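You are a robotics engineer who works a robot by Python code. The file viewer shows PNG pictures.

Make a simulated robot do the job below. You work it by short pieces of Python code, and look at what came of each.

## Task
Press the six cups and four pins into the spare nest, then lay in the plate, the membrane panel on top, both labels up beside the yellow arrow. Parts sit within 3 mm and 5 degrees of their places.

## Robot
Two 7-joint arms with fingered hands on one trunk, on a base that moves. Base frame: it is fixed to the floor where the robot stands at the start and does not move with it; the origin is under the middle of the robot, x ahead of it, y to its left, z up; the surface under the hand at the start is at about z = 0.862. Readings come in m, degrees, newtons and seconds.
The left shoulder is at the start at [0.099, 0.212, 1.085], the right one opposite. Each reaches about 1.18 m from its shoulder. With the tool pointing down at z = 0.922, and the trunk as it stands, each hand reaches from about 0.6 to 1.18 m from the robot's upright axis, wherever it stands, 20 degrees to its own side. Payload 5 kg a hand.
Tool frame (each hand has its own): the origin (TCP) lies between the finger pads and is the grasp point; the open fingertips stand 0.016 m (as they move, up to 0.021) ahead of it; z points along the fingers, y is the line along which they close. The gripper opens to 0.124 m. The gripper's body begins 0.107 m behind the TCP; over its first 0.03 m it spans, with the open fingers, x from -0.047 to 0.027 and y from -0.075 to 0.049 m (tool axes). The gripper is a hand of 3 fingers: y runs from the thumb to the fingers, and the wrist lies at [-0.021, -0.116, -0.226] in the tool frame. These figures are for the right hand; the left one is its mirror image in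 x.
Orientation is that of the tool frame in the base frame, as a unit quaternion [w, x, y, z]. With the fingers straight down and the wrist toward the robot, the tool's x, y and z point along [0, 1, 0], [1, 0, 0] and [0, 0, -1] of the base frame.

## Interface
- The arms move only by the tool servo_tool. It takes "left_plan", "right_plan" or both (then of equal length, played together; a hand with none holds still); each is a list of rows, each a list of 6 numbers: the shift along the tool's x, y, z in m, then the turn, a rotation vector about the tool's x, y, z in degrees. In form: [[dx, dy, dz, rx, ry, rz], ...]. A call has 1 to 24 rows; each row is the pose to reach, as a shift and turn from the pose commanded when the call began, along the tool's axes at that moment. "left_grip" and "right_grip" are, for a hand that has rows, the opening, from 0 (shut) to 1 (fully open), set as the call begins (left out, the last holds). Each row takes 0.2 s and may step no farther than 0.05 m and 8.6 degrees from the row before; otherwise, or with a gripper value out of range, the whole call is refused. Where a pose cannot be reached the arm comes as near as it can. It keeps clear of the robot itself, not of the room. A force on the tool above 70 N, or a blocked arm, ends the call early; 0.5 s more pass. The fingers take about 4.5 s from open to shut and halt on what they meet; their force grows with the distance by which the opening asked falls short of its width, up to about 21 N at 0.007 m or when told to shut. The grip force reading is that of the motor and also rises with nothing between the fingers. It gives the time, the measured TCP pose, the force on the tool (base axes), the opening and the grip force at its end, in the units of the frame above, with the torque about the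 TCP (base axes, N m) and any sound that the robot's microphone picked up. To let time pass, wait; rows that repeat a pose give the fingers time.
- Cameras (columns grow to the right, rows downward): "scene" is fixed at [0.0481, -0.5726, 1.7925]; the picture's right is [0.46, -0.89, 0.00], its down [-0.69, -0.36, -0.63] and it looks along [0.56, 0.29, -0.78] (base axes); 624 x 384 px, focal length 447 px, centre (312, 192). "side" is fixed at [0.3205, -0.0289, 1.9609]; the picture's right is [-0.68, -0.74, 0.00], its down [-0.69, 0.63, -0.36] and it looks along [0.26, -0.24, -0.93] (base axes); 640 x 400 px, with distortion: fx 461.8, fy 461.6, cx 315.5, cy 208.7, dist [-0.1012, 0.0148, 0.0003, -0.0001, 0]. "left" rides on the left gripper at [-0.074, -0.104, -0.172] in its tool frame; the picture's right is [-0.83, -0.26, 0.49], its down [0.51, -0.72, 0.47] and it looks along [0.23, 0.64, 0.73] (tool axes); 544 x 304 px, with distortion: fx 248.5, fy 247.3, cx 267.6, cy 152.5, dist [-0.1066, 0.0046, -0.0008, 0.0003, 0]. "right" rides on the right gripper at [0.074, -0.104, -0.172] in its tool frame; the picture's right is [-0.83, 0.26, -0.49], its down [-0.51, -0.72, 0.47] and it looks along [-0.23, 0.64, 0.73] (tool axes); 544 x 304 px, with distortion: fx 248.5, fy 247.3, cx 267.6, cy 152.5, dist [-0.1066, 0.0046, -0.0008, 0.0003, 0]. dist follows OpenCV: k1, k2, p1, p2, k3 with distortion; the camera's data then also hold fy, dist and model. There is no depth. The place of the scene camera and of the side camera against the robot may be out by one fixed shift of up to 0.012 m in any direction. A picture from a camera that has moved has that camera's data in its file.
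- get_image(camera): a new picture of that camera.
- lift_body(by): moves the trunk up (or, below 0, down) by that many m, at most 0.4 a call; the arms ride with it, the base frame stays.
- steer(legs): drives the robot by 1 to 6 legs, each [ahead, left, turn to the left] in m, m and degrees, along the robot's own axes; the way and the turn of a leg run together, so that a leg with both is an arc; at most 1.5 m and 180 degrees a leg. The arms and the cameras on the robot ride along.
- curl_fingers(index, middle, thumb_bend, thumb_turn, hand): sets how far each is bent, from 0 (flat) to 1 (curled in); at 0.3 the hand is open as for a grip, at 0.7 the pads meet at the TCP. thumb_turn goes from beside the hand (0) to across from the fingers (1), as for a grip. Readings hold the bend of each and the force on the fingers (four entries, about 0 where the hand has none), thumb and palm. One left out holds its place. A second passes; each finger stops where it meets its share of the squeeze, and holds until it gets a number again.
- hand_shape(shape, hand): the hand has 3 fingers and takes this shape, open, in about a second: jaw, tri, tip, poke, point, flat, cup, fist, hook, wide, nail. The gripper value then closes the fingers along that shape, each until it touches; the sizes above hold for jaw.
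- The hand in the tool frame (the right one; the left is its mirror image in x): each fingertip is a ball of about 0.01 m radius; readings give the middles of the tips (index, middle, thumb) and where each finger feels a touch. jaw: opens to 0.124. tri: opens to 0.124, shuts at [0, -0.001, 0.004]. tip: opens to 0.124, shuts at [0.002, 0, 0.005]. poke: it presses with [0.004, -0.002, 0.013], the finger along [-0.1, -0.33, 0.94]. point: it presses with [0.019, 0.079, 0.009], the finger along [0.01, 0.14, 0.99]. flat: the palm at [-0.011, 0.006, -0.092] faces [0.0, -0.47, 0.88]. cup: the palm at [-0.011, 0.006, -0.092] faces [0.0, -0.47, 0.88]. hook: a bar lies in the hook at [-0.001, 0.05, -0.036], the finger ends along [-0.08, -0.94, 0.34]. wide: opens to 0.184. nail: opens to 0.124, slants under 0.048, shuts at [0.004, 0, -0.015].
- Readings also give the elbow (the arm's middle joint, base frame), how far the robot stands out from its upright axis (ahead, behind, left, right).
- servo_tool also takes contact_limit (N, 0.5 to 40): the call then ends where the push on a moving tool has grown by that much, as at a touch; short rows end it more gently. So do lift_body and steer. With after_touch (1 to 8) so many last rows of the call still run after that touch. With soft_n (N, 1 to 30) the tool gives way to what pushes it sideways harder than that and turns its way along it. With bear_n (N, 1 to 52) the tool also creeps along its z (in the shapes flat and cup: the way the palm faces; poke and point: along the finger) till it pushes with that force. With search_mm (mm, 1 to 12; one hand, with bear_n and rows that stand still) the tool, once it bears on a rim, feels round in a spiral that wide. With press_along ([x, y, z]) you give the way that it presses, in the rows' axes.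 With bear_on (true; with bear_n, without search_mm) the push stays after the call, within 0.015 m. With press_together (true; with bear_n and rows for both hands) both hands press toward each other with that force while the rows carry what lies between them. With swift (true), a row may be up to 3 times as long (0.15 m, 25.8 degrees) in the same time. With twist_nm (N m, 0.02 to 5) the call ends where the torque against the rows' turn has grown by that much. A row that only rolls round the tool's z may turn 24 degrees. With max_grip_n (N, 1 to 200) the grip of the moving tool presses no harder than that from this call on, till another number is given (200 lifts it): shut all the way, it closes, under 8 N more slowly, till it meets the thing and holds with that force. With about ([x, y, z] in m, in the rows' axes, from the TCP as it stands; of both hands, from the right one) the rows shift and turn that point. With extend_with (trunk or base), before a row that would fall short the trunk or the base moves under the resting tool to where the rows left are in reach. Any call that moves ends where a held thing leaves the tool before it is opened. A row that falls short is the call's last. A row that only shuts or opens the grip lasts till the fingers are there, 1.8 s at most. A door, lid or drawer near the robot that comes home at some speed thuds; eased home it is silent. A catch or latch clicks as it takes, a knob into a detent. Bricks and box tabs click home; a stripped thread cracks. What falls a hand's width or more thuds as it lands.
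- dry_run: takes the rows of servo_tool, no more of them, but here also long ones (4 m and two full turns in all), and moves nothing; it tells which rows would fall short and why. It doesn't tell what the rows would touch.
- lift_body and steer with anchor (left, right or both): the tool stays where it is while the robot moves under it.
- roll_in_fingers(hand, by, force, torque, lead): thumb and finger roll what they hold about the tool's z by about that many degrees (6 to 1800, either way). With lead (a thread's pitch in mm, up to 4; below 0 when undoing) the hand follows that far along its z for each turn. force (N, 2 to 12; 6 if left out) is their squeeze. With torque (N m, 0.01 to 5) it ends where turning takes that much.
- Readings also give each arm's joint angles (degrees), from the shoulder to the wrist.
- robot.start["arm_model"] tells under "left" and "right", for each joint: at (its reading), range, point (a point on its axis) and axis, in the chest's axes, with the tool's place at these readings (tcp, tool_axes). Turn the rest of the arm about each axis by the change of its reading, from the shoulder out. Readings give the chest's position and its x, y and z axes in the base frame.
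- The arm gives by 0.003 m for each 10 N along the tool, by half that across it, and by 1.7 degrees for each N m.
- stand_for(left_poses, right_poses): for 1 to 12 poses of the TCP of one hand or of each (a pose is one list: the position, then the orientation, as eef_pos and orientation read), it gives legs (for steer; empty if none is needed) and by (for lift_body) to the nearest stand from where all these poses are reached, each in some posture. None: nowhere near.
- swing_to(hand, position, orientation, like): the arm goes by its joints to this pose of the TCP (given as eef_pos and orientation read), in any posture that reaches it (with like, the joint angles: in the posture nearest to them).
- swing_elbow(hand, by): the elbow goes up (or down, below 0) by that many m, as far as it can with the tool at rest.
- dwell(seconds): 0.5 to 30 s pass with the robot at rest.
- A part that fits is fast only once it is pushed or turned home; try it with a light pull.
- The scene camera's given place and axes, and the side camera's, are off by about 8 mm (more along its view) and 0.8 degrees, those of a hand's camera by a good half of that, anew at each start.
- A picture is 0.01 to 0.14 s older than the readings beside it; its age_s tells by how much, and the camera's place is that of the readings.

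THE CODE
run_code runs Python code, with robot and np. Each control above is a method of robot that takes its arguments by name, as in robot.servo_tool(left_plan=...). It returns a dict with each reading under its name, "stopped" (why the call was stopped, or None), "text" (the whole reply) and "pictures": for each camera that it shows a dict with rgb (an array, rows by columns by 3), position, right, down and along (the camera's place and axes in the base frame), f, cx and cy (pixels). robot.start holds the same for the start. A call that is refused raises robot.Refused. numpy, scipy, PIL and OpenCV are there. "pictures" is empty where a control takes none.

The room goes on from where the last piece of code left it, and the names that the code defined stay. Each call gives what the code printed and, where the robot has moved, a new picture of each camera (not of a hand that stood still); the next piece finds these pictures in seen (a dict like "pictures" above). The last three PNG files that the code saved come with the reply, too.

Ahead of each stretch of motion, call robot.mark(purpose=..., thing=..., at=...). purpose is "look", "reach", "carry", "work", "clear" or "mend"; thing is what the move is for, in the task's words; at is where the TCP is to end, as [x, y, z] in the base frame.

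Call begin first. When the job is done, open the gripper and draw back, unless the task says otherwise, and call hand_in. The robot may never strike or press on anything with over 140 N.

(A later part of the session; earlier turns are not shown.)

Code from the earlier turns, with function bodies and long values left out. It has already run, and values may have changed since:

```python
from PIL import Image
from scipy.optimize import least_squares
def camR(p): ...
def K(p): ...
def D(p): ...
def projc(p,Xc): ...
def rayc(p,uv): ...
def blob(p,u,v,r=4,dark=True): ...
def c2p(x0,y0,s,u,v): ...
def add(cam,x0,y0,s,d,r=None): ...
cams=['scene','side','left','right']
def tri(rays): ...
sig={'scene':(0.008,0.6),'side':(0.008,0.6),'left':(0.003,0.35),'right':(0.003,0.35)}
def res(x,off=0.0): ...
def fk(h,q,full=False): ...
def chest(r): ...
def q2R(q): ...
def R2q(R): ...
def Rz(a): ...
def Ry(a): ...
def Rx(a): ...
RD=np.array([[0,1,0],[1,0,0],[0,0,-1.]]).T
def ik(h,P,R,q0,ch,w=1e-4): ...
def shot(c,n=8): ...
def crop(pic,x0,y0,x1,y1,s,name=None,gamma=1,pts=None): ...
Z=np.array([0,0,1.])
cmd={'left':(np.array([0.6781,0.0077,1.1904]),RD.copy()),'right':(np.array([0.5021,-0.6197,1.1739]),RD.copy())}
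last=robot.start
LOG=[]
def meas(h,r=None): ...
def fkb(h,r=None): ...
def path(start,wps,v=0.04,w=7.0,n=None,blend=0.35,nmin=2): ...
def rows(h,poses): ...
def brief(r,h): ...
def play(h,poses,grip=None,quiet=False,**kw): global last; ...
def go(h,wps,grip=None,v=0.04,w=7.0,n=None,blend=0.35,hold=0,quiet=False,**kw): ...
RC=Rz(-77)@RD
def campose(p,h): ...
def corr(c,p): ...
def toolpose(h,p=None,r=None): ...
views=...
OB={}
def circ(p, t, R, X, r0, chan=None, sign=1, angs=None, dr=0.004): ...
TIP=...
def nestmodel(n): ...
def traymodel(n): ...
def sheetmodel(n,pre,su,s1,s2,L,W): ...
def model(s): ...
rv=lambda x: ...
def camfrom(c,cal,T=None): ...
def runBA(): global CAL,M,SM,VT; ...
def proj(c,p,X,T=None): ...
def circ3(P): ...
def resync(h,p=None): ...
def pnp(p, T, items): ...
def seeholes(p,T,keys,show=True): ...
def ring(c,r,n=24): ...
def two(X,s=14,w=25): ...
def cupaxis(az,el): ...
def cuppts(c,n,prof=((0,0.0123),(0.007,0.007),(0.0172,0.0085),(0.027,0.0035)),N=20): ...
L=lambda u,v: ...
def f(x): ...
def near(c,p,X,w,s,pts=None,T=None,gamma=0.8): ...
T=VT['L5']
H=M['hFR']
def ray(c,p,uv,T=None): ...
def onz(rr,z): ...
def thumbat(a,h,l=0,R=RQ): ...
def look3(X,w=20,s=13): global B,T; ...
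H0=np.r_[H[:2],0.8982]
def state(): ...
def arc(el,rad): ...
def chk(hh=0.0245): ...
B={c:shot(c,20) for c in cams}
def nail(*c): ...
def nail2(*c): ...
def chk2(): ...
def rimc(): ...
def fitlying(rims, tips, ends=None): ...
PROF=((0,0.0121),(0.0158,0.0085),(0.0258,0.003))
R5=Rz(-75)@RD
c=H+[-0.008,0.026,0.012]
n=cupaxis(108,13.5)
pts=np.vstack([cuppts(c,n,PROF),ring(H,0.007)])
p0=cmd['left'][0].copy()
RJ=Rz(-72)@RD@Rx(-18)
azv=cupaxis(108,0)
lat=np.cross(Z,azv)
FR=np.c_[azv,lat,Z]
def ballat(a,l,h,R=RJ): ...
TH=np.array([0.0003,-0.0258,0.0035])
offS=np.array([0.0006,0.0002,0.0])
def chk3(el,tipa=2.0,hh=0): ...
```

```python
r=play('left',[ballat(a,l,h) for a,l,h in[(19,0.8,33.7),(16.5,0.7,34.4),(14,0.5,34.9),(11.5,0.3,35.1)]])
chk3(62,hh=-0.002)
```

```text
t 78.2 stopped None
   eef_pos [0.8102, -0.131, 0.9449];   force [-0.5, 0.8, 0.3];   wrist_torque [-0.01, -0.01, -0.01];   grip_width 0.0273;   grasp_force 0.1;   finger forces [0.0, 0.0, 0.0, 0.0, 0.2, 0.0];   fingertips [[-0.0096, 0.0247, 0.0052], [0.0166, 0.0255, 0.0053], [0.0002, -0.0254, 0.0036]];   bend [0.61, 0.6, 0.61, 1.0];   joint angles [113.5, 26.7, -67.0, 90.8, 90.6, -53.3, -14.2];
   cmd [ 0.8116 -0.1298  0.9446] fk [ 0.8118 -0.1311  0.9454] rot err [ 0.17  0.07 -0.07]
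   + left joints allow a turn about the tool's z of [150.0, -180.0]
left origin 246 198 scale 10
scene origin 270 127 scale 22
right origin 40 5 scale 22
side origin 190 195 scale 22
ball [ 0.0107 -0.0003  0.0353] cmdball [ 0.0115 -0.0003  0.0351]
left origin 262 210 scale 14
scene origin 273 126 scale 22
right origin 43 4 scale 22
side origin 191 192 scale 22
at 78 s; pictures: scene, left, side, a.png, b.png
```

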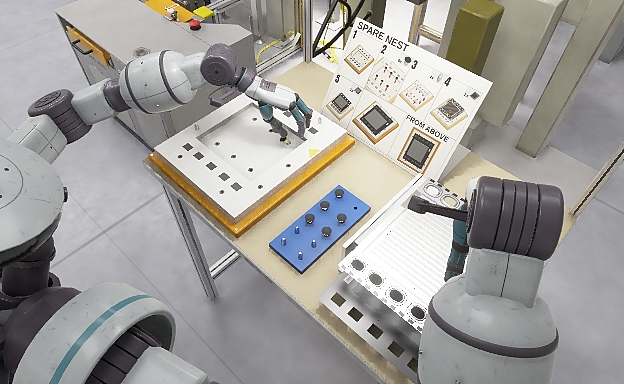

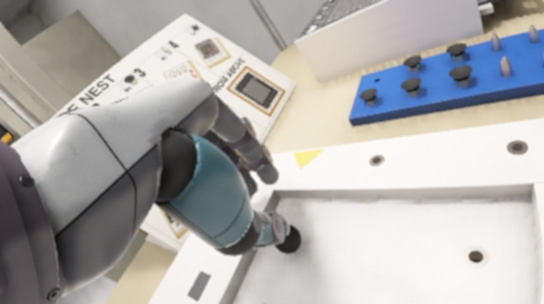

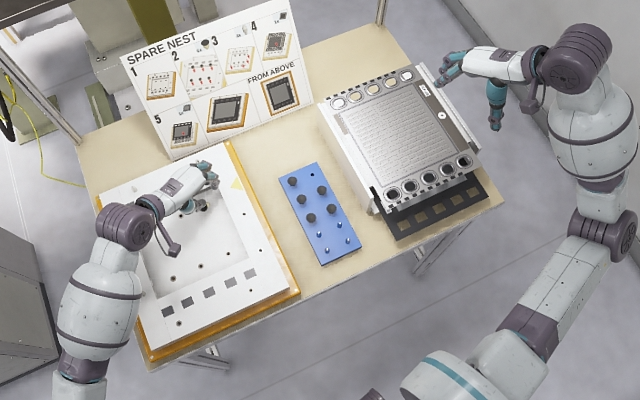

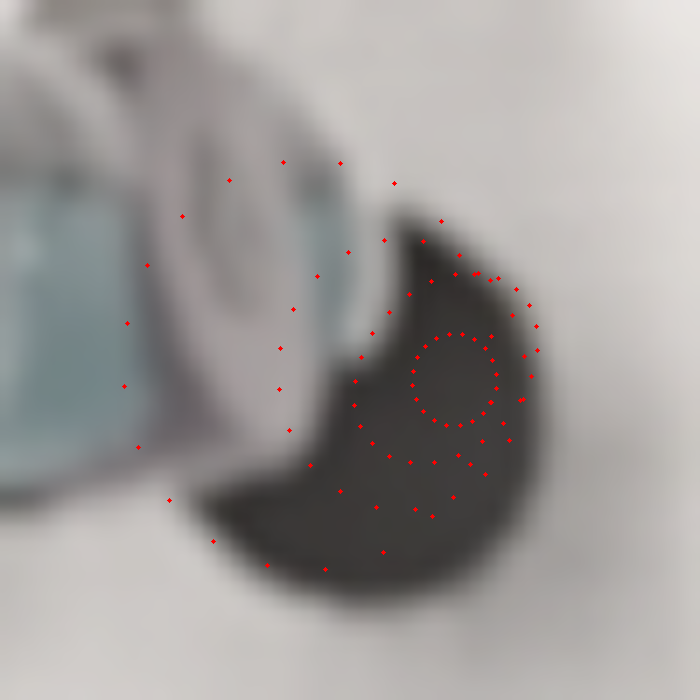

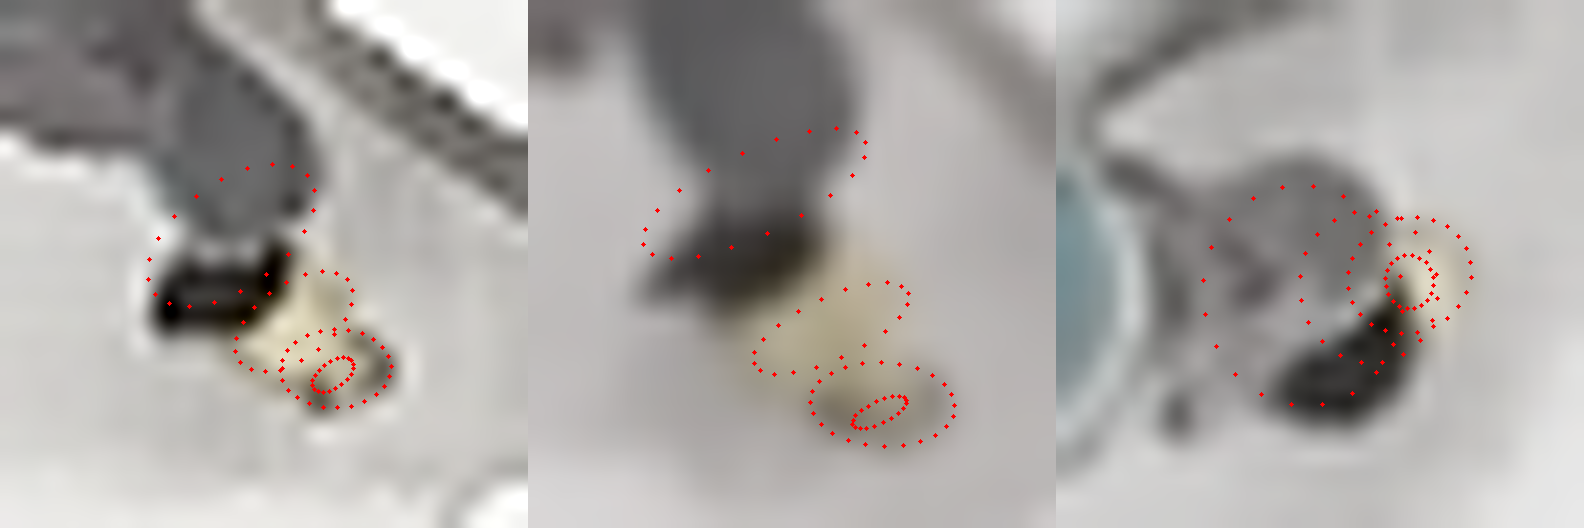

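```python
r=play('left',[ballat(a,l,h) for a,l,h in[(9.5,-0.2,35.6),(7.5,-0.7,36.3),(5,-1.3,37.2),(2.5,-1.9,37.8),(0,-2.3,38.2)]])
chk3(78,hh=0.0)
```

```text
t 79.5 stopped None
   eef_pos [0.8178, -0.1399, 0.9478];   force [0.0, 0.2, 0.0];   wrist_torque [-0.01, 0.01, 0.0];   grip_width 0.0274;   grasp_force 0.1;   finger forces [0.0, 0.1, 0.0, 0.1, 0.0, 0.1];   fingertips [[-0.0096, 0.0247, 0.0052], [0.0166, 0.0255, 0.0053], [0.0002, -0.0254, 0.0036]];   bend [0.61, 0.6, 0.61, 1.0];   joint angles [113.9, 25.3, -67.0, 89.2, 90.5, -53.6, -14.5];
   cmd [ 0.8176 -0.1399  0.9477] fk [ 0.8177 -0.1405  0.9479] rot err [ 0.17  0.07 -0.07]
   + left joints allow a turn about the tool's z of [150.0, -180.0]
left origin 253 209 scale 10
scene origin 270 127 scale 22
right origin 40 5 scale 22
side origin 190 195 scale 22
ball [-0.0003 -0.0033  0.0385] cmdball [ 0.     -0.0029  0.0382]
left origin 269 221 scale 14
scene origin 273 126 scale 22
right origin 43 4 scale 22
side origin 191 192 scale 22
at 80 s; pictures: scene, left, side, a.png, b.png
```

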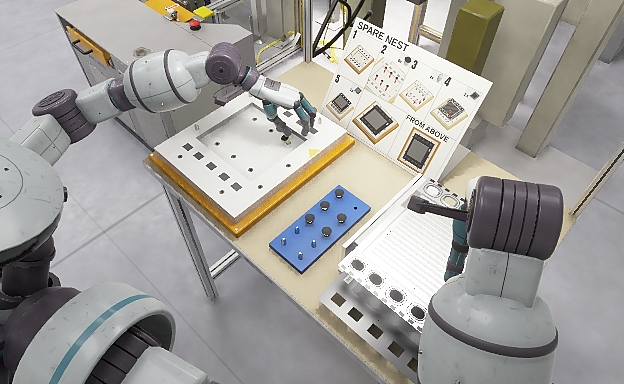

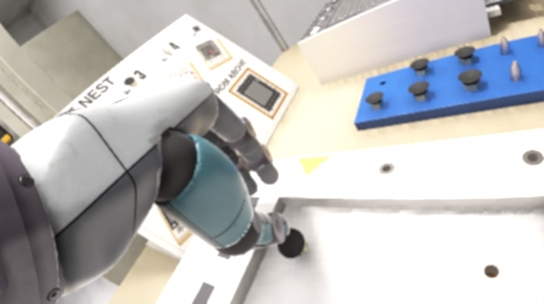

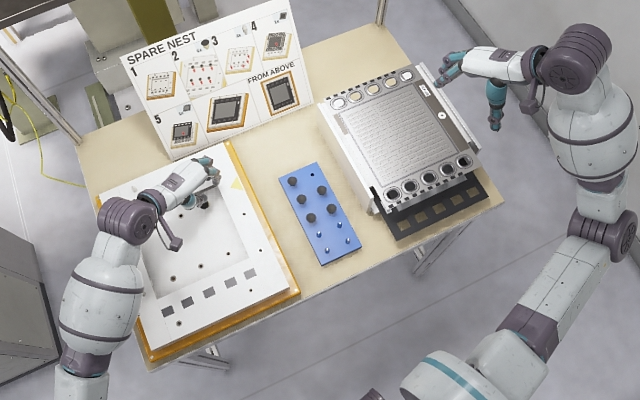

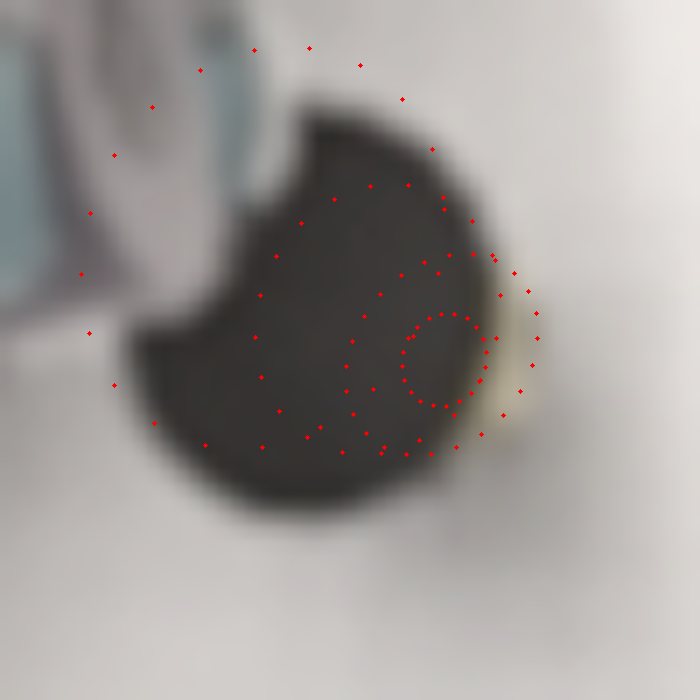

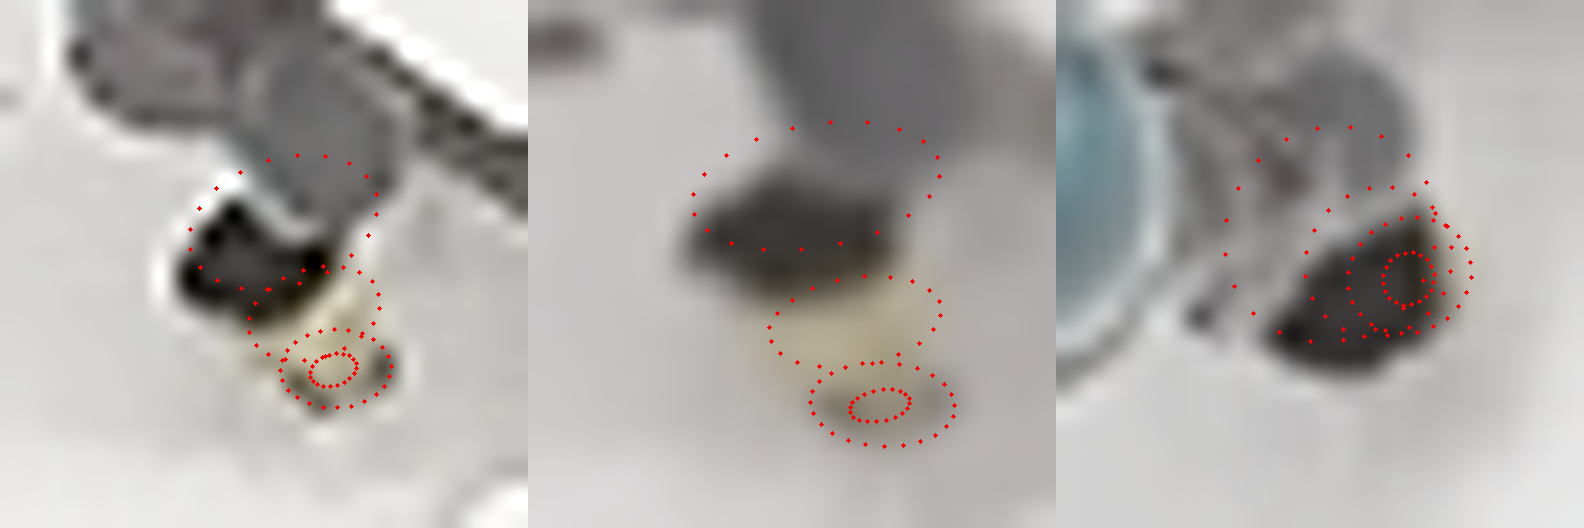

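```python
rr=[ray('scene',B['scene'],c2p(273,126,22,262,252)),ray('side',B['side'],c2p(191,192,22,287,272)),ray('left',B['left'],c2p(269,221,14,312,308),T),ray('right',B['right'],c2p(43,4,22,265,222),VT['R0'])]
rc2=tri(rr);print('rim',(rc2-H)@FR)
for q in rr:print((onz(q,rc2[2])-H)@FR)
tp2=H+FR@np.array([-0.001,0,-0.001]);n=rc2-tp2;print(np.linalg.norm(n));n/=np.linalg.norm(n);print(n@FR)
for x in(-0.005,0,0.005):
    q=(T[0]+T[1]@np.array([x,-0.029,0.0163])-H0);w=q-(rc2-H);print(q@FR,'dist',w@n,'inplane',(w-(w@n)*n)@FR)
```

```text
rim [0.008  0.0012 0.0203]
[0.0084 0.0011 0.0203]
[0.0077 0.0018 0.0203]
[0.0081 0.0006 0.0203]
[0.0079 0.001  0.0203]
0.023137344891691333
[0.3902 0.0498 0.9194]
[-0.0012  0.002   0.0253] dist 0.0010612609960366755 inplane [-0.0096  0.0008  0.0041]
[-0.0012 -0.003   0.0253] dist 0.0008088194388995678 inplane [-0.0096 -0.0042  0.0043]
[-0.0012 -0.008   0.0253] dist 0.0005563778817624416 inplane [-0.0095 -0.0092  0.0045]
at 80 s; pictures: none, as the robot has not moved
```

```python
r=play('left',[ballat(a,l,h) for a,l,h in[(0,-2.3,37.0),(-1.5,-2.4,36.6),(-3.5,-2.6,36.3),(-5.5,-2.8,35.7),(-7,-3.0,35.0)]])
chk3(89.9,hh=-0.004)
```

```text
t 80.7 stopped None
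   eef_pos [0.8198, -0.1461, 0.9448];   force [-0.3, -1.1, 0.4];   wrist_torque [0.02, 0.02, -0.02];   grip_width 0.0274;   grasp_force 0.0;   finger forces [0.1, 0.1, 0.1, 0.0, 0.1, 0.0];   fingertips [[-0.0096, 0.0247, 0.0052], [0.0166, 0.0255, 0.0053], [0.0002, -0.0254, 0.0036]];   bend [0.61, 0.6, 0.61, 1.0];   joint angles [113.7, 24.5, -67.1, 88.4, 90.2, -53.4, -14.6];
   cmd [ 0.8205 -0.1464  0.9445] fk [ 0.8202 -0.147   0.944 ] rot err [ 0.17  0.07 -0.07]
   + left joints allow a turn about the tool's z of [150.0, -180.0]
left origin 252 214 scale 10
scene origin 270 127 scale 22
right origin 40 5 scale 22
side origin 190 195 scale 22
ball [-0.0072 -0.0037  0.0345] cmdball [-0.007  -0.0036  0.035 ]
left origin 269 226 scale 14
scene origin 273 126 scale 22
right origin 43 4 scale 22
side origin 191 192 scale 22
at 81 s; pictures: scene, left, side, a.png, b.png
```

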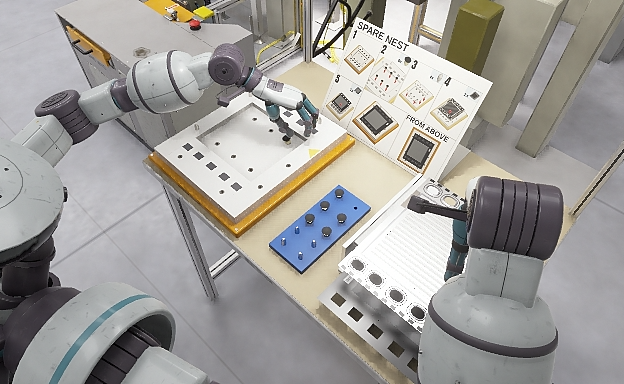

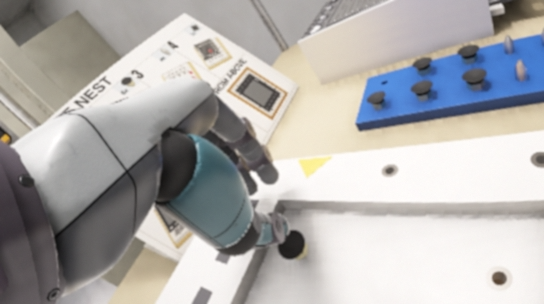

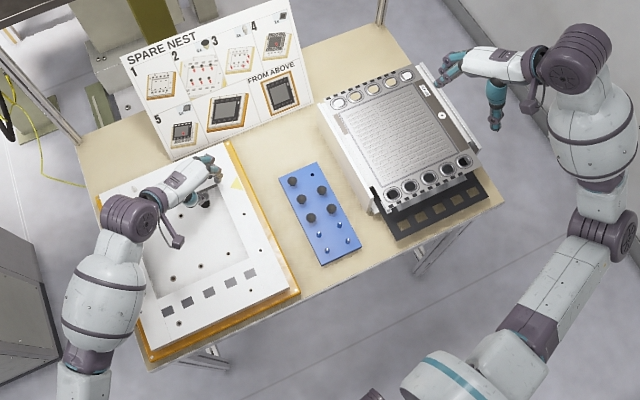

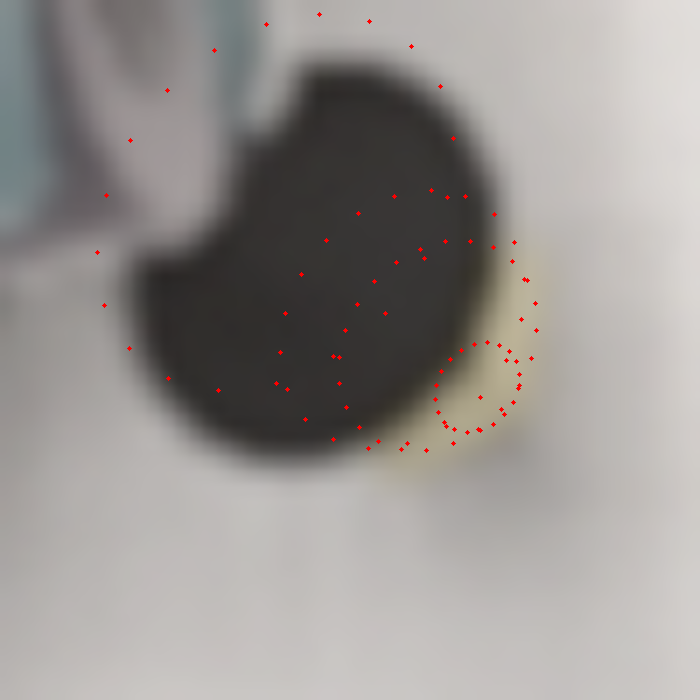

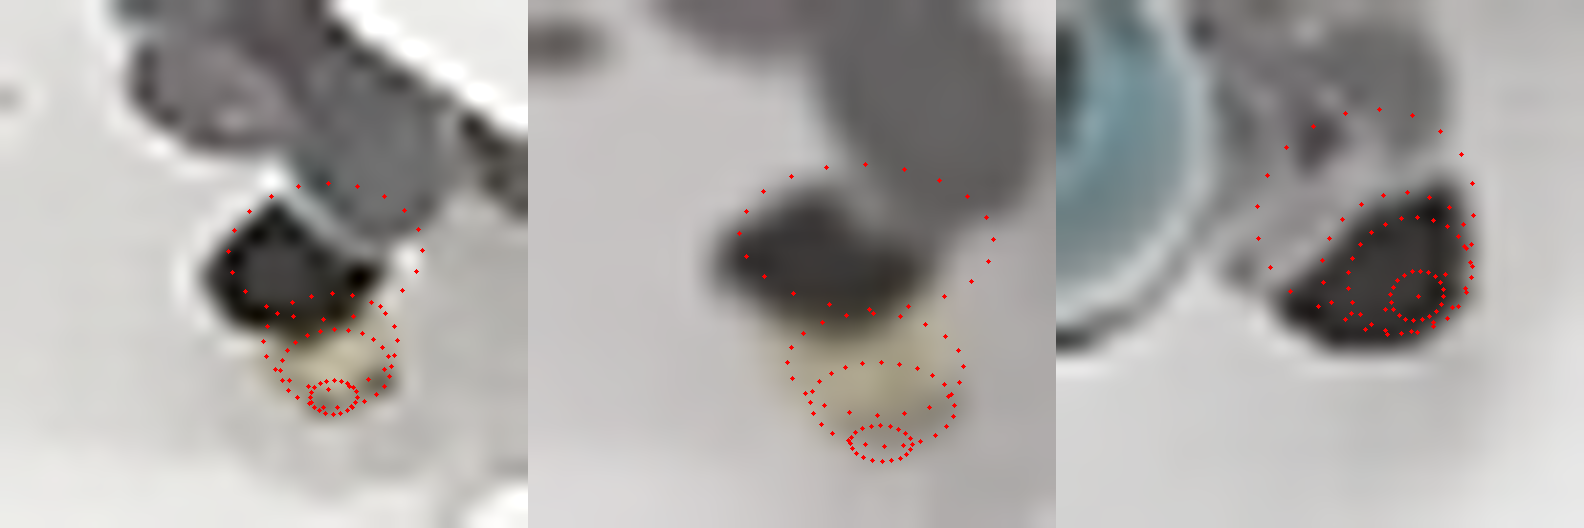

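```python
RK=Rz(-72)@RD@Rx(-5)
NL=np.array([0.0,-0.029,0.0163])
def nailat(X,R=RK): return (X+offS-R@NL,R)
top=np.r_[H0[:2],0.9146]
robot.mark(purpose='work',thing='first cup',at=[float(v) for v in nailat(top)[0]])
ps=[nailat(H0+FR@[-0.0072,-0.003,0.0245],RJ),nailat(H0+FR@[-0.004,-0.001,0.025],Rz(-72)@RD@Rx(-11)),nailat(H0+FR@[-0.001,0.0005,0.023]),nailat(H0+FR@[-0.001,0.0005,0.019]),nailat(top+FR@[-0.0015,0.0005,0]),nailat(top+FR@[-0.0015,0.0005,-0.002])]
def rep(r):
    p=robot.get_image(camera='left')['pictures']['left'];T=toolpose('left',p)
    tc=r.get('left_touch',[None]*3)
    print('F',r['left_force'],r['left_finger forces'],'z',T[0][2].round(4),'cmd',cmd['left'][0][2].round(4),'touch',[None if q is None else (T[0]+T[1]@np.array(q)-top).round(4) for q in tc],{k:r[k] for k in r if 'sound' in k or 'hear' in k})
r=play('left',ps,quiet=True);rep(r)
for d in(0.005,0.008,0.011):
    r=play('left',[nailat(top+FR@[-0.0015,0.0005,-d])],quiet=True);rep(r)
print(r['text'])
chk3(89.9,hh=-0.008)
```

```text
F [0.6, 1.1, 5.3] [0.1, 0.1, 0.1, 0.1, 4.8, 0.0] z 0.9333 cmd 0.9314 touch [None, None, array([-0.0048, -0.0006,  0.0002])] {'heard': 'snap'}
F [-0.9, 0.4, 8.1] [0.1, 0.0, 0.1, 0.0, 8.4, 0.1] z 0.933 cmd 0.9284 touch [None, None, array([-0.0054, -0.0018, -0.0005])] {}
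F [0.6, 1.5, 10.3] [0.0, 0.1, 0.0, 0.0, 11.5, 0.0] z 0.9329 cmd 0.9254 touch [None, None, array([-0.0044, -0.0005,  0.0009])] {}
F [0.2, 2.4, 17.0] [0.2, 0.1, 0.0, 0.0, 16.9, 0.0] z 0.9324 cmd 0.9224 touch [None, None, array([-0.0047, -0.0015, -0.0001])] {}
time_s: 83.9
left_eef_pos: [0.8146, -0.1457, 0.9322]
left_orientation: [0.039, 0.987, 0.155, 0.008]
left_force: [0.2, 2.4, 17.0]
left_wrist_torque: [0.46, 0.17, -0.01]
left_grip_width: 0.0298
left_grasp_force: 0.0
left_shape: jaw
left_bend: [0.61, 0.6, 0.6, 1.0]
left_finger forces: [0.2, 0.1, 0.0, 0.0, 16.9, 0.0]
left_fingertips: [[-0.0096, 0.0247, 0.0052], [0.0166, 0.0255, 0.0053], [0.0011, -0.0247, 0.003]]
left_touch: [-, -, [-0.0038, -0.0288, 0.0156]]
left_joint angles: [119.5, 20.4, -72.3, 83.6, 89.7, -63.7, -11.7]
left_elbow: [0.5588, 0.3465, 1.0413]
right_eef_pos: [0.4998, -0.6191, 1.1755]
right_orientation: [0.001, 0.707, 0.708, 0.001]
right_force: [0.2, -0.1, 0.1]
right_wrist_torque: [-0.01, -0.02, 0.0]
right_grip_width: 0.1237
right_grasp_force: 0.1
right_shape: jaw
right_bend: [0.3, 0.3, 0.3, 0.97]
right_finger forces: [0.0, 0.0, 0.0, 0.0, 0.0, 0.0]
right_fingertips: [[0.0082, 0.0712, 0.0036], [-0.0158, 0.0716, 0.0049], [0.0001, -0.0717, 0.0011]]
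right_joint angles: [37.3, 82.1, 51.3, 107.2, 88.2, -106.3, 11.4]
right_elbow: [0.124, -0.6893, 1.0465]
left joints allow a turn about the tool's z of: [140.0, -200.0]
trunk travel left (down, up): [-0.274, 0.289]
robot x, y, heading: [-0.0001, 0.0033, 0.1]
stands out: [0.864, 0.298, 0.436, 0.765]
chest position: [0.082, 0.0012, 1.0973]
chest axes: [[0.8076, -0.0002, -0.5897], [-0.0001, 1.0, -0.0004], [0.5897, 0.0004, 0.8076]]
left origin 244 205 scale 10
scene origin 270 127 scale 22
right origin 41 5 scale 22
side origin 190 195 scale 22
ball [-0.002   0.0008  0.0286] cmdball [-0.0036 -0.0004  0.0184]
touch [0.     0.0049 0.0163]
left origin 260 217 scale 14
scene origin 273 126 scale 22
right origin 43 4 scale 22
side origin 191 192 scale 22
at 84 s; pictures: scene, left, side, a.png, b.png
```

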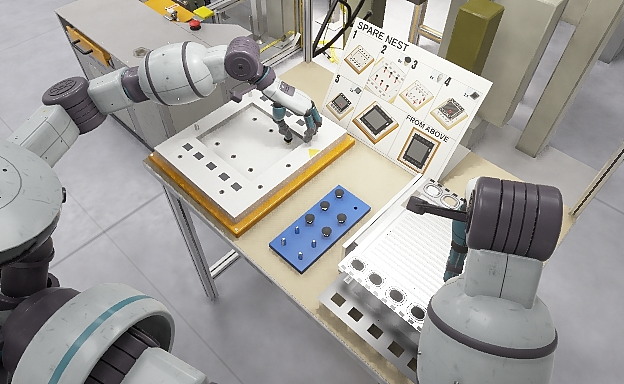

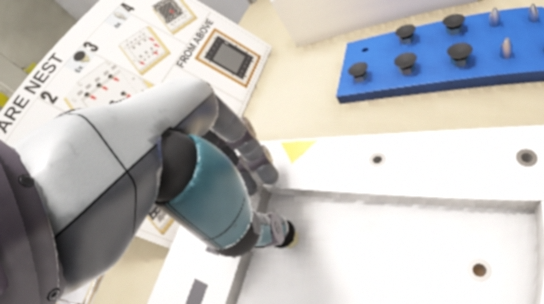

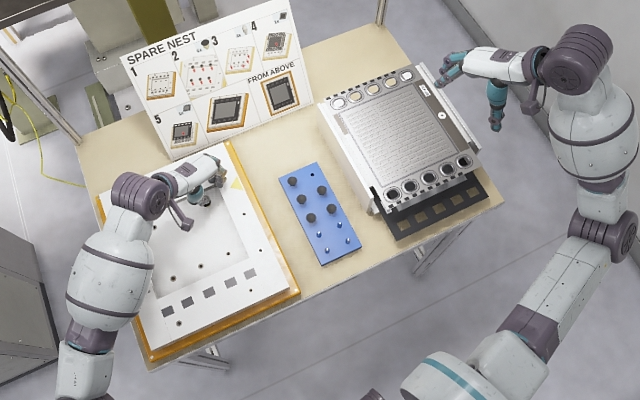

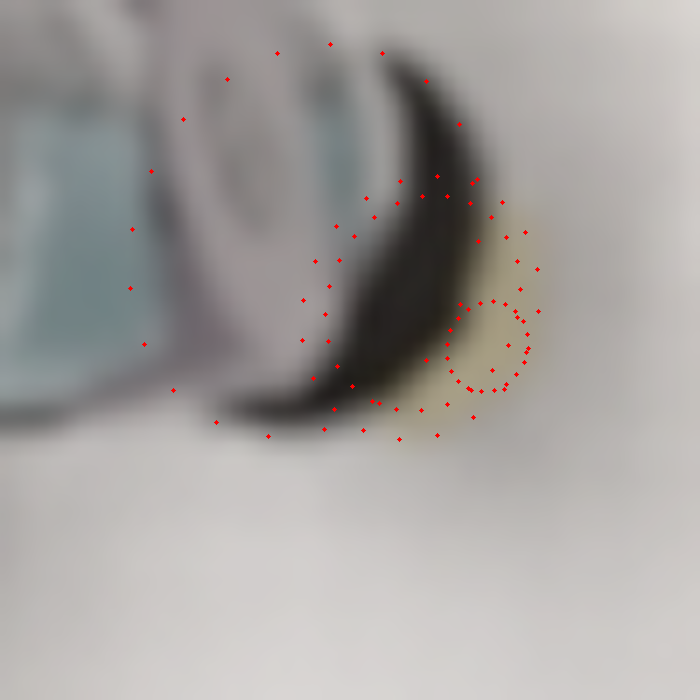

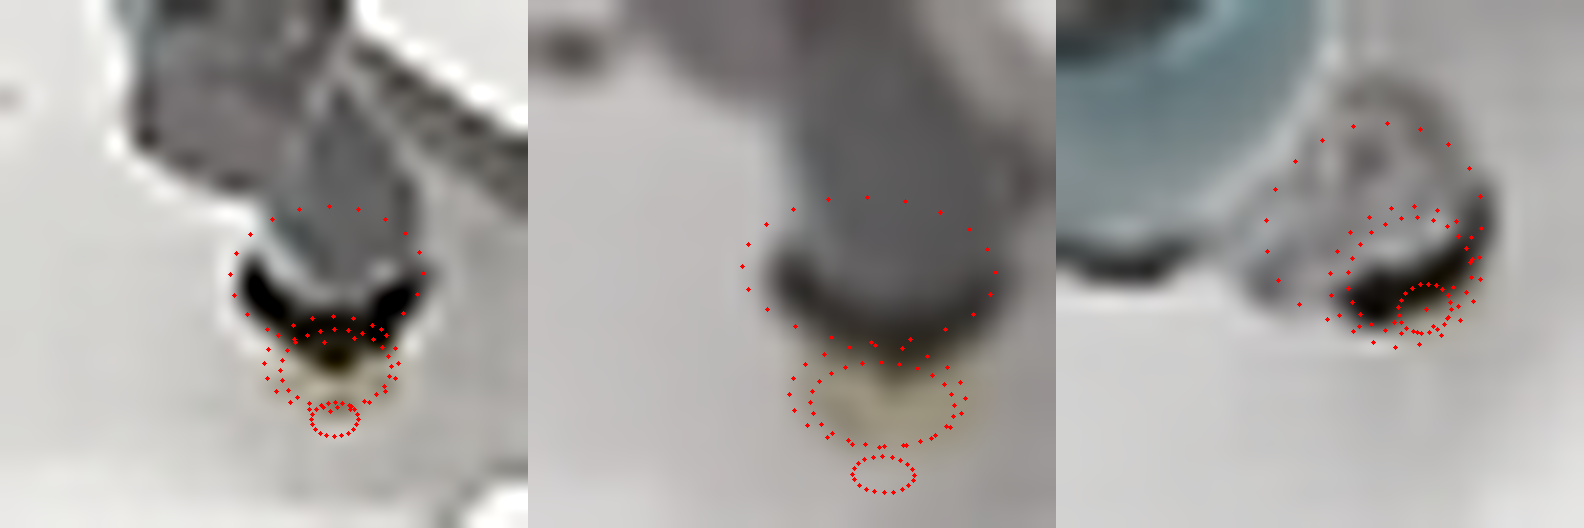

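```python
for l in LOG:
    if 'heard' in l: print(l['time_s'],l['heard'])
E=np.array([[np.array(l['left_eef_pos'])-l['cmd']['left'][0],fkb('left',l)[0]-l['cmd']['left'][0]] for l in LOG if not l['stopped'] and max(l['left_finger forces'])<0.3 and abs(l['left_eef_pos'][2]-l['cmd']['left'][0][2])<0.004])
print(E.mean(0),E.std(0))
```

```text
82.4 snap
[[-0.0009 -0.0004  0.0005]
 [-0.0003 -0.0006  0.    ]] [[0.0009 0.0006 0.0005]
 [0.0007 0.0007 0.0008]]
at 84 s; pictures: none, as the robot has not moved
```

```python
import inspect
_ls=least_squares
def runBA():
    global CAL,SM,M,VT
    hv=[v for v in views if 'T' in views[v]]
    def unpack(x):
        cal={c:x[6*i:6*i+6] for i,c in enumerate(cams)};o=24
        e={v:x[o+6*i:o+6*i+6] for i,v in enumerate(hv)};o+=6*len(hv)
        T={v:(views[v]['T'][0]+e[v][:3],rv(e[v][3:])@views[v]['T'][1]) for v in hv}
        return cal,e,T,x[o:]
    def f(x):
        cal,e,T,s=unpack(x);m=model(s);r=[];CP={}
        for v,w in views.items():
            t,R=CP[v]=camfrom(w['cam'],cal[w['cam']],T.get(v));ks=[k for (a,k) in OB if a==v]
            r.append(((projc(w['p'],(np.array([m[k] for k in ks])-t)@R)-np.array([OB[(v,k)][0] for k in ks]))/np.array([OB[(v,k)][1] for k in ks])[:,None]).ravel())
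        for v,hvn,x3,uv,sg in TIP:
            t,R=CP[v];r.append((projc(views[v]['p'],(T[hvn][0]+T[hvn][1]@x3-t)@R)[0]-uv)/sg)
        for c in cams: r+= [cal[c][:3]/sig[c][0],np.degrees(cal[c][3:])/sig[c][1]]
        for v in hv: r+=[e[v][:3]/0.0006,np.degrees(e[v][3:])/0.1]
        r.append(np.array([s[3]-0.9147,s[4]-0.8983,s[23]-0.8912])/0.0002)
        return np.concatenate(r)
    s=least_squares(f,np.r_[np.zeros(24+6*len(hv)),SM],loss='soft_l1',x_scale='jac')
    CAL,e,VT,SM=unpack(s.x);M=model(SM)
    print('cost',s.cost,len(s.fun))
    for c in cams:print(c,CAL[c][:3],np.degrees(CAL[c][3:]))
    print('nest',SM[:19]);print('tray',SM[19:32]);print('sheets',SM[32:])
runBA()
intray=['c1','c3','c4','c5','c6'];filled=['hFR']
def vis(uv): return 305<uv[0]<525 and 15<uv[1]<288 or (235<uv[0]<=305 and 258<uv[1]<290)
def locate(p,T):
    t,R=camfrom('left',CAL['left'],T);items=[]
    for k in intray:
        if vis(projc(p,(M[k]-t)@R)[0]) and np.linalg.norm(M[k]-t)<0.27:
            c,r0,uv,e=circ(p,t,R,M[k],0.0123,2)
            if e<0.2:items.append((M[k],uv,0.3))
    for k in['hFL','hFM','hFR','hNL','hNM','hNR','pRF','pRN','pNR','pNL']:
        if k in filled or (M[k]-t)@R[:,2]<0.05 or np.linalg.norm(M[k]-t)>0.30 or not vis(projc(p,(M[k]-t)@R)[0]):continue
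        a=circ(p,t,R,M[k],0.005,None,dr=0.0035)
        if a[3]<0.16 and np.linalg.norm(a[0]-M[k])<0.004:items.append((M[k],a[2],0.35))
    if not items: print('no features');return T
    T2,e=pnp(p,T,items);print('   locate',len(items),(T2[0]-T[0]).round(4),np.abs(e).max().round(1));return T2
GC=np.array([0.0039,0.0019,0.0030])
def here():
    global T,PL
    PL=shot('left',4);T=locate(PL,toolpose('left',PL));return T
def reachcup(k,name):
    g=M[k]-RC@GC
    robot.mark(purpose='reach',thing=name,at=[float(v) for v in g])
    g=g+OFFT
    p0,R0=cmd['left'];d=np.r_[(g-p0)[:2],0]
    ps=path((p0,R0),[(np.r_[p0[:2],0.947],R0),(np.r_[(p0+0.35*d)[:2],0.957],RC),(np.r_[(p0+0.9*d)[:2],0.94],RC),(g+[0,0,0.022],RC)],v=0.038,blend=0.45)
    ps+=[(g+[0,0,z],RC) for z in(0.012,0.004,0)]
    r=play('left',ps,grip=0.24,quiet=True);T=here()
    e=T[1].T@(M[k]-T[0])-GC;print('cup error in tool',e,'cmd-actual',cmd['left'][0]-T[0],r['left_finger forces']);return e
OFFT=np.array([0.0005,0.0003,0.0])
e=reachcup('c1','second cup')
Image.fromarray(near('left',PL,M['c1'],35,12,ring(T[0]+T[1]@GC,0.0121),T,0.7)).save('a.png')
```

```text
cost 169.71882561932202 489
scene [-0.0074  0.0008 -0.0049] [-0.4034  0.134  -0.9268]
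side [-0.0003 -0.007  -0.0084] [-0.0589 -0.0939 -0.0283]
left [-0.0002 -0.0048 -0.0034] [ 0.1748  0.3142 -0.4066]
right [ 0.0019  0.0005 -0.0019] [0.0446 0.1237 0.8535]
nest [  0.7618  -0.0299 -16.9647   0.9147   0.8983   0.0701   0.0712   0.1408   0.0525   0.1006   0.1772   0.0871   0.1437   0.0002  -0.1      0.2059   0.1692
   0.1036   0.1138]
tray [  0.6148  -0.3157 -16.8569   0.8744   0.8913   0.8969   0.028    0.0971   0.0549  -0.0576  -0.1024   0.1271   0.0542]
sheets [  0.6123  -0.589  -16.9183   0.9524   0.5482  -0.5755 -17.0314   0.8947   0.169    0.1335]
   locate 4 [ 0.0001  0.0001 -0.0005] 0.9
cup error in tool [ 0.0005  0.0005 -0.0012] cmd-actual [ 0.0011 -0.0001  0.0012] [0.1, 0.0, 0.0, 0.1, 0.0, 0.1]
left origin 225 164 scale 12
at 87 s; pictures: scene, left, side, a.png
```

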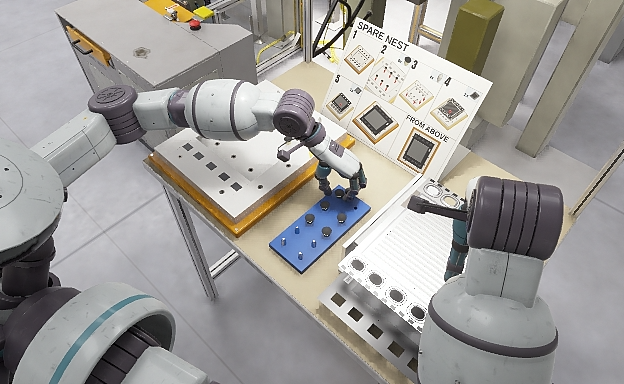

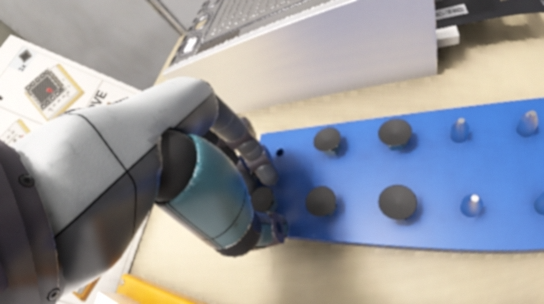

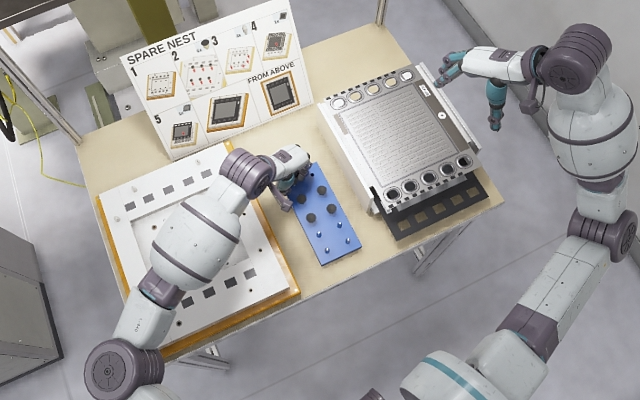

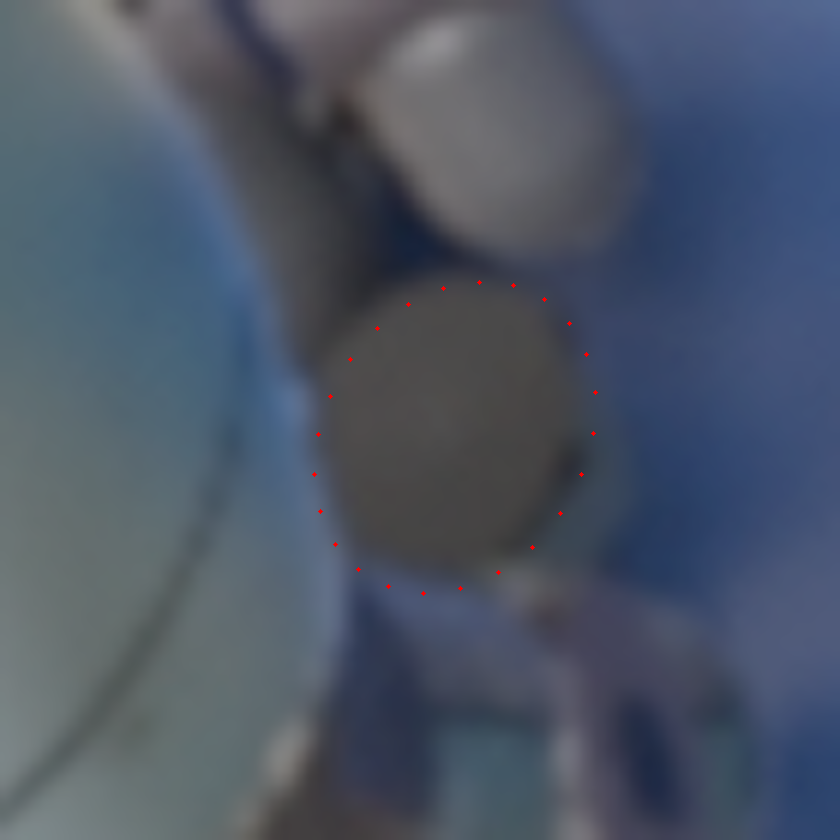

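```python
def gripcup(k,e):
    global TIPT
    corr=RC@e if np.abs(e).max()>0.0006 else np.zeros(3)
    if corr.any(): r=play('left',[(cmd['left'][0]+corr,RC)]*4,grip=0,max_grip_n=12,quiet=True)
    else: r=play('left',[cmd['left']],grip=0,max_grip_n=12,quiet=True)
    intray.remove(k);T=here()
    print('   ',r['left_finger forces'],r['left_grip_width'])
    cc=circ3(r['left_touch']);hole=T[1].T@(M[k]-T[0]);print('   top',cc,'hole',hole)
    TIPT=0.65*hole+0.35*cc[0];TIPT[2]=0.5*(hole[2]+cc[0][2])
    return 0.0015<cc[0][2]<0.0047 and np.abs(cc[2]).max()<8 and cc[1]>0.0115
def carrycup(hk,name):
    seat=M[hk]+[0,0,0.0165]-RC@TIPT
    robot.mark(purpose='carry',thing=name,at=[float(v) for v in seat])
    seat=seat+OFFN
    p0=cmd['left'][0];d=np.r_[(seat-p0)[:2],0]
    ps=[(p0+[0,0,z],RC) for z in(0.003,0.009,0.02)]
    q=path(ps[-1],[(np.r_[(p0+0.03*d)[:2],0.945],RC),(np.r_[(p0+0.25*d)[:2],0.968],RC),(np.r_[(p0+0.95*d)[:2],0.964],RC),(seat+[0,0,0.022],RC)],v=0.036,blend=0.5)
    ps+=q+[(seat+[0,0,z],RC) for z in(0.016,0.0125)]
    r=play('left',ps,quiet=True)
    if r['stopped']: return None
    T=here();cc=circ3(r['left_touch']);e=T[1].T@(M[hk]-T[0])-TIPT-[0,0,0.0263];print('   top',cc,'hole - tip',e,'cmd-actual',cmd['left'][0]-T[0]);return e
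OFFN=np.array([-0.0003,0.0007,0.0])
ok=gripcup('c1',e);print(ok)
if ok:
    e=carrycup('hFM','second cup');look3(M['hFM']+[0,0,0.012],14,18)
```

```text
locate 4 [ 0.0001  0.0002 -0.0006] 1.2
    [3.8, 2.5, 0.1, 0.0, 7.5, 0.1] 0.0143
   top (array([ 0.0066, -0.0009,  0.0016]), np.float64(0.01279558883115573), array([-0.3521,  7.7536])) hole [0.0042 0.0028 0.0022]
True
   locate 4 [ 0.0004  0.002  -0.    ] 1.3
   top (array([0.0066, 0.0011, 0.0031]), np.float64(0.01101624099360651), array([-18.5092,   5.6495])) hole - tip [-0.0008  0.0036  0.003 ] cmd-actual [-0.0003 -0.003  -0.0003]
left origin 224 159 scale 10
scene origin 255 112 scale 18
right origin 29 0 scale 18
side origin 164 200 scale 18
at 92 s; pictures: scene, left, side, a.png, b.png
```

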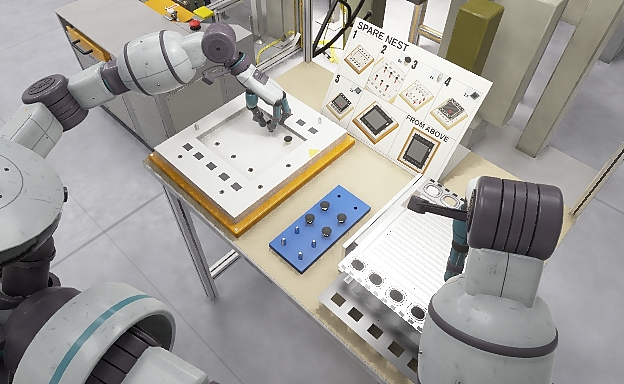

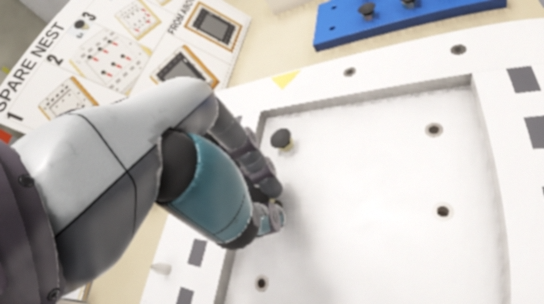

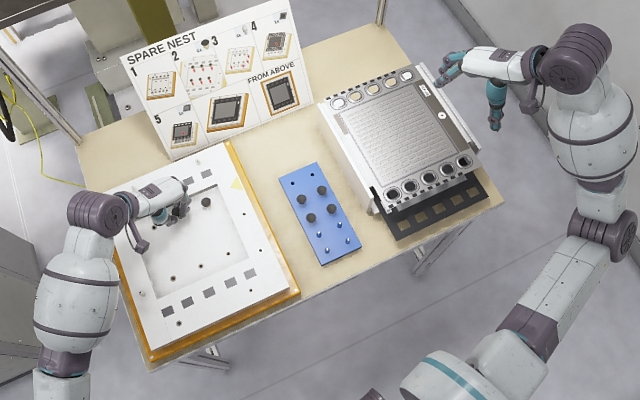

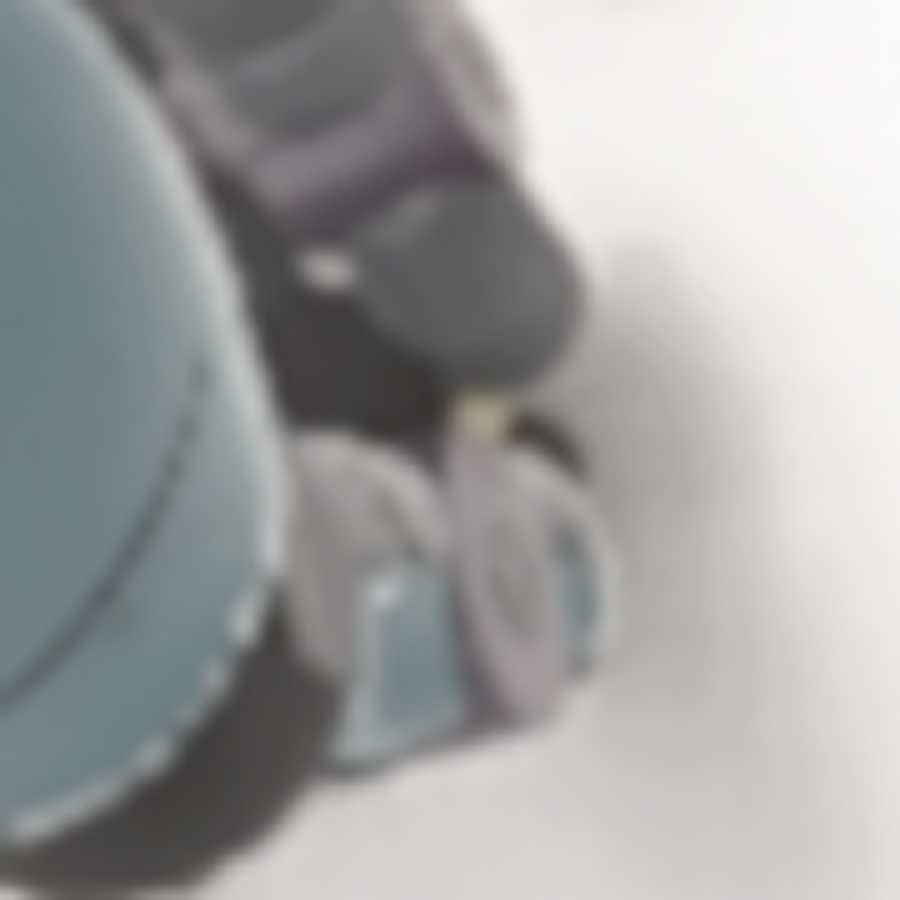

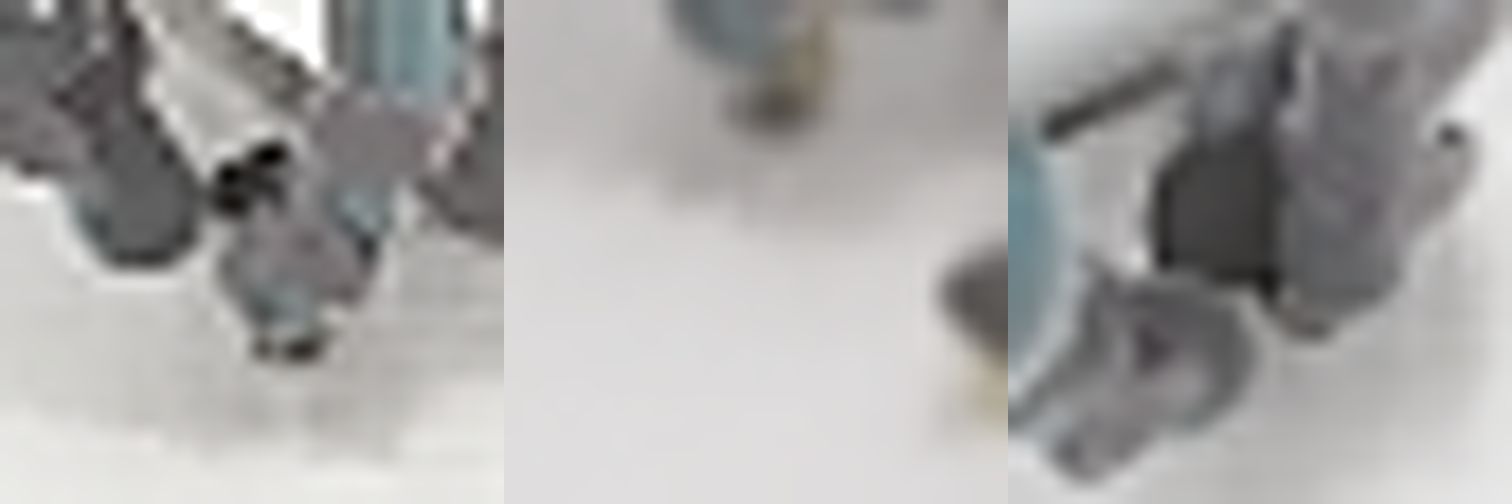

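```python
print(last['left_touch'],last['left_fingertips'],last['left_finger forces']);print(LOG[-2]['left_touch'],LOG[-2]['left_fingertips'])
B={c:shot(c,14) for c in cams};T=locate(B['left'],toolpose('left',B['left']));print(toolpose('left',B['left'])[0],T[0],cmd['left'][0])
seeholes(B['left'],toolpose('left',B['left']),['hFL','hNM','hNR','pRF','pRN'])
HH=M['hFM']
def overlay(c,n,X=None,name='b.png',prof=PROF):
    n=np.array(n,float);n/=np.linalg.norm(n)
    pts=np.vstack([cuppts(T[0]+T[1]@np.array(c),-T[1]@n,prof),ring(HH,0.007)]);X=HH+[0,0,0.016] if X is None else X
    Image.fromarray(np.vstack([np.hstack([near(k,B[k],X,13,24,pts,VT['R0'] if k=='right' else None,0.7) for k in('scene','right')]),np.hstack([near('side',B['side'],X,13,24,pts,None,0.7),near('left',B['left'],X,26,12,pts,T,0.7)])])).save(name)
overlay([0.0055,0.001,0.001],[-0.2,0.15,1])
```

```text
[[-0.0025, 0.0073, -0.0005], [0.0116, 0.0109, 0.0037], [0.0024, -0.0091, 0.0027]] [[-0.0075, 0.0083, 0.0043], [0.0159, 0.0166, 0.005], [-0.0002, -0.0161, 0.0035]] [4.6, 10.0, 0.1, 0.0, 9.7, 0.0]
[[-0.0027, 0.0079, 0.0004], [0.0132, 0.0101, 0.0002], [0.0015, -0.0126, 0.0032]] [[-0.008, 0.0113, 0.0048], [0.0161, 0.0154, 0.004], [0.0, -0.0207, 0.0034]]
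   locate 4 [ 0.0004  0.002  -0.    ] 1.3
[ 0.8232 -0.0483  0.9295] [ 0.8236 -0.0464  0.9295] [ 0.8233 -0.0494  0.9292]
hFL [-0.0001 -0.0024  0.    ] 0.0036 0.01 [-0.0012 -0.001   0.    ] 0.0057 0.22
hNM [-0.0007 -0.002   0.    ] 0.0038 0.01 [-0.0006 -0.0019  0.    ] 0.0073 0.09
hNR [-0.0003 -0.0017  0.    ] 0.0038 0.09 [-0.0003 -0.0016  0.    ] 0.007 0.08
pRF [ 0.0003 -0.0015  0.    ] 0.006 0.2 [ 0.0004 -0.0016  0.    ] 0.0059 0.28
pRN [-0.0003 -0.0016  0.    ] 0.0064 0.1 [-0.0003 -0.0016  0.    ] 0.0063 0.13
scene origin 256 112 scale 24
right origin 30 0 scale 24
side origin 164 200 scale 24
left origin 241 175 scale 12
at 92 s; pictures: b.png
```

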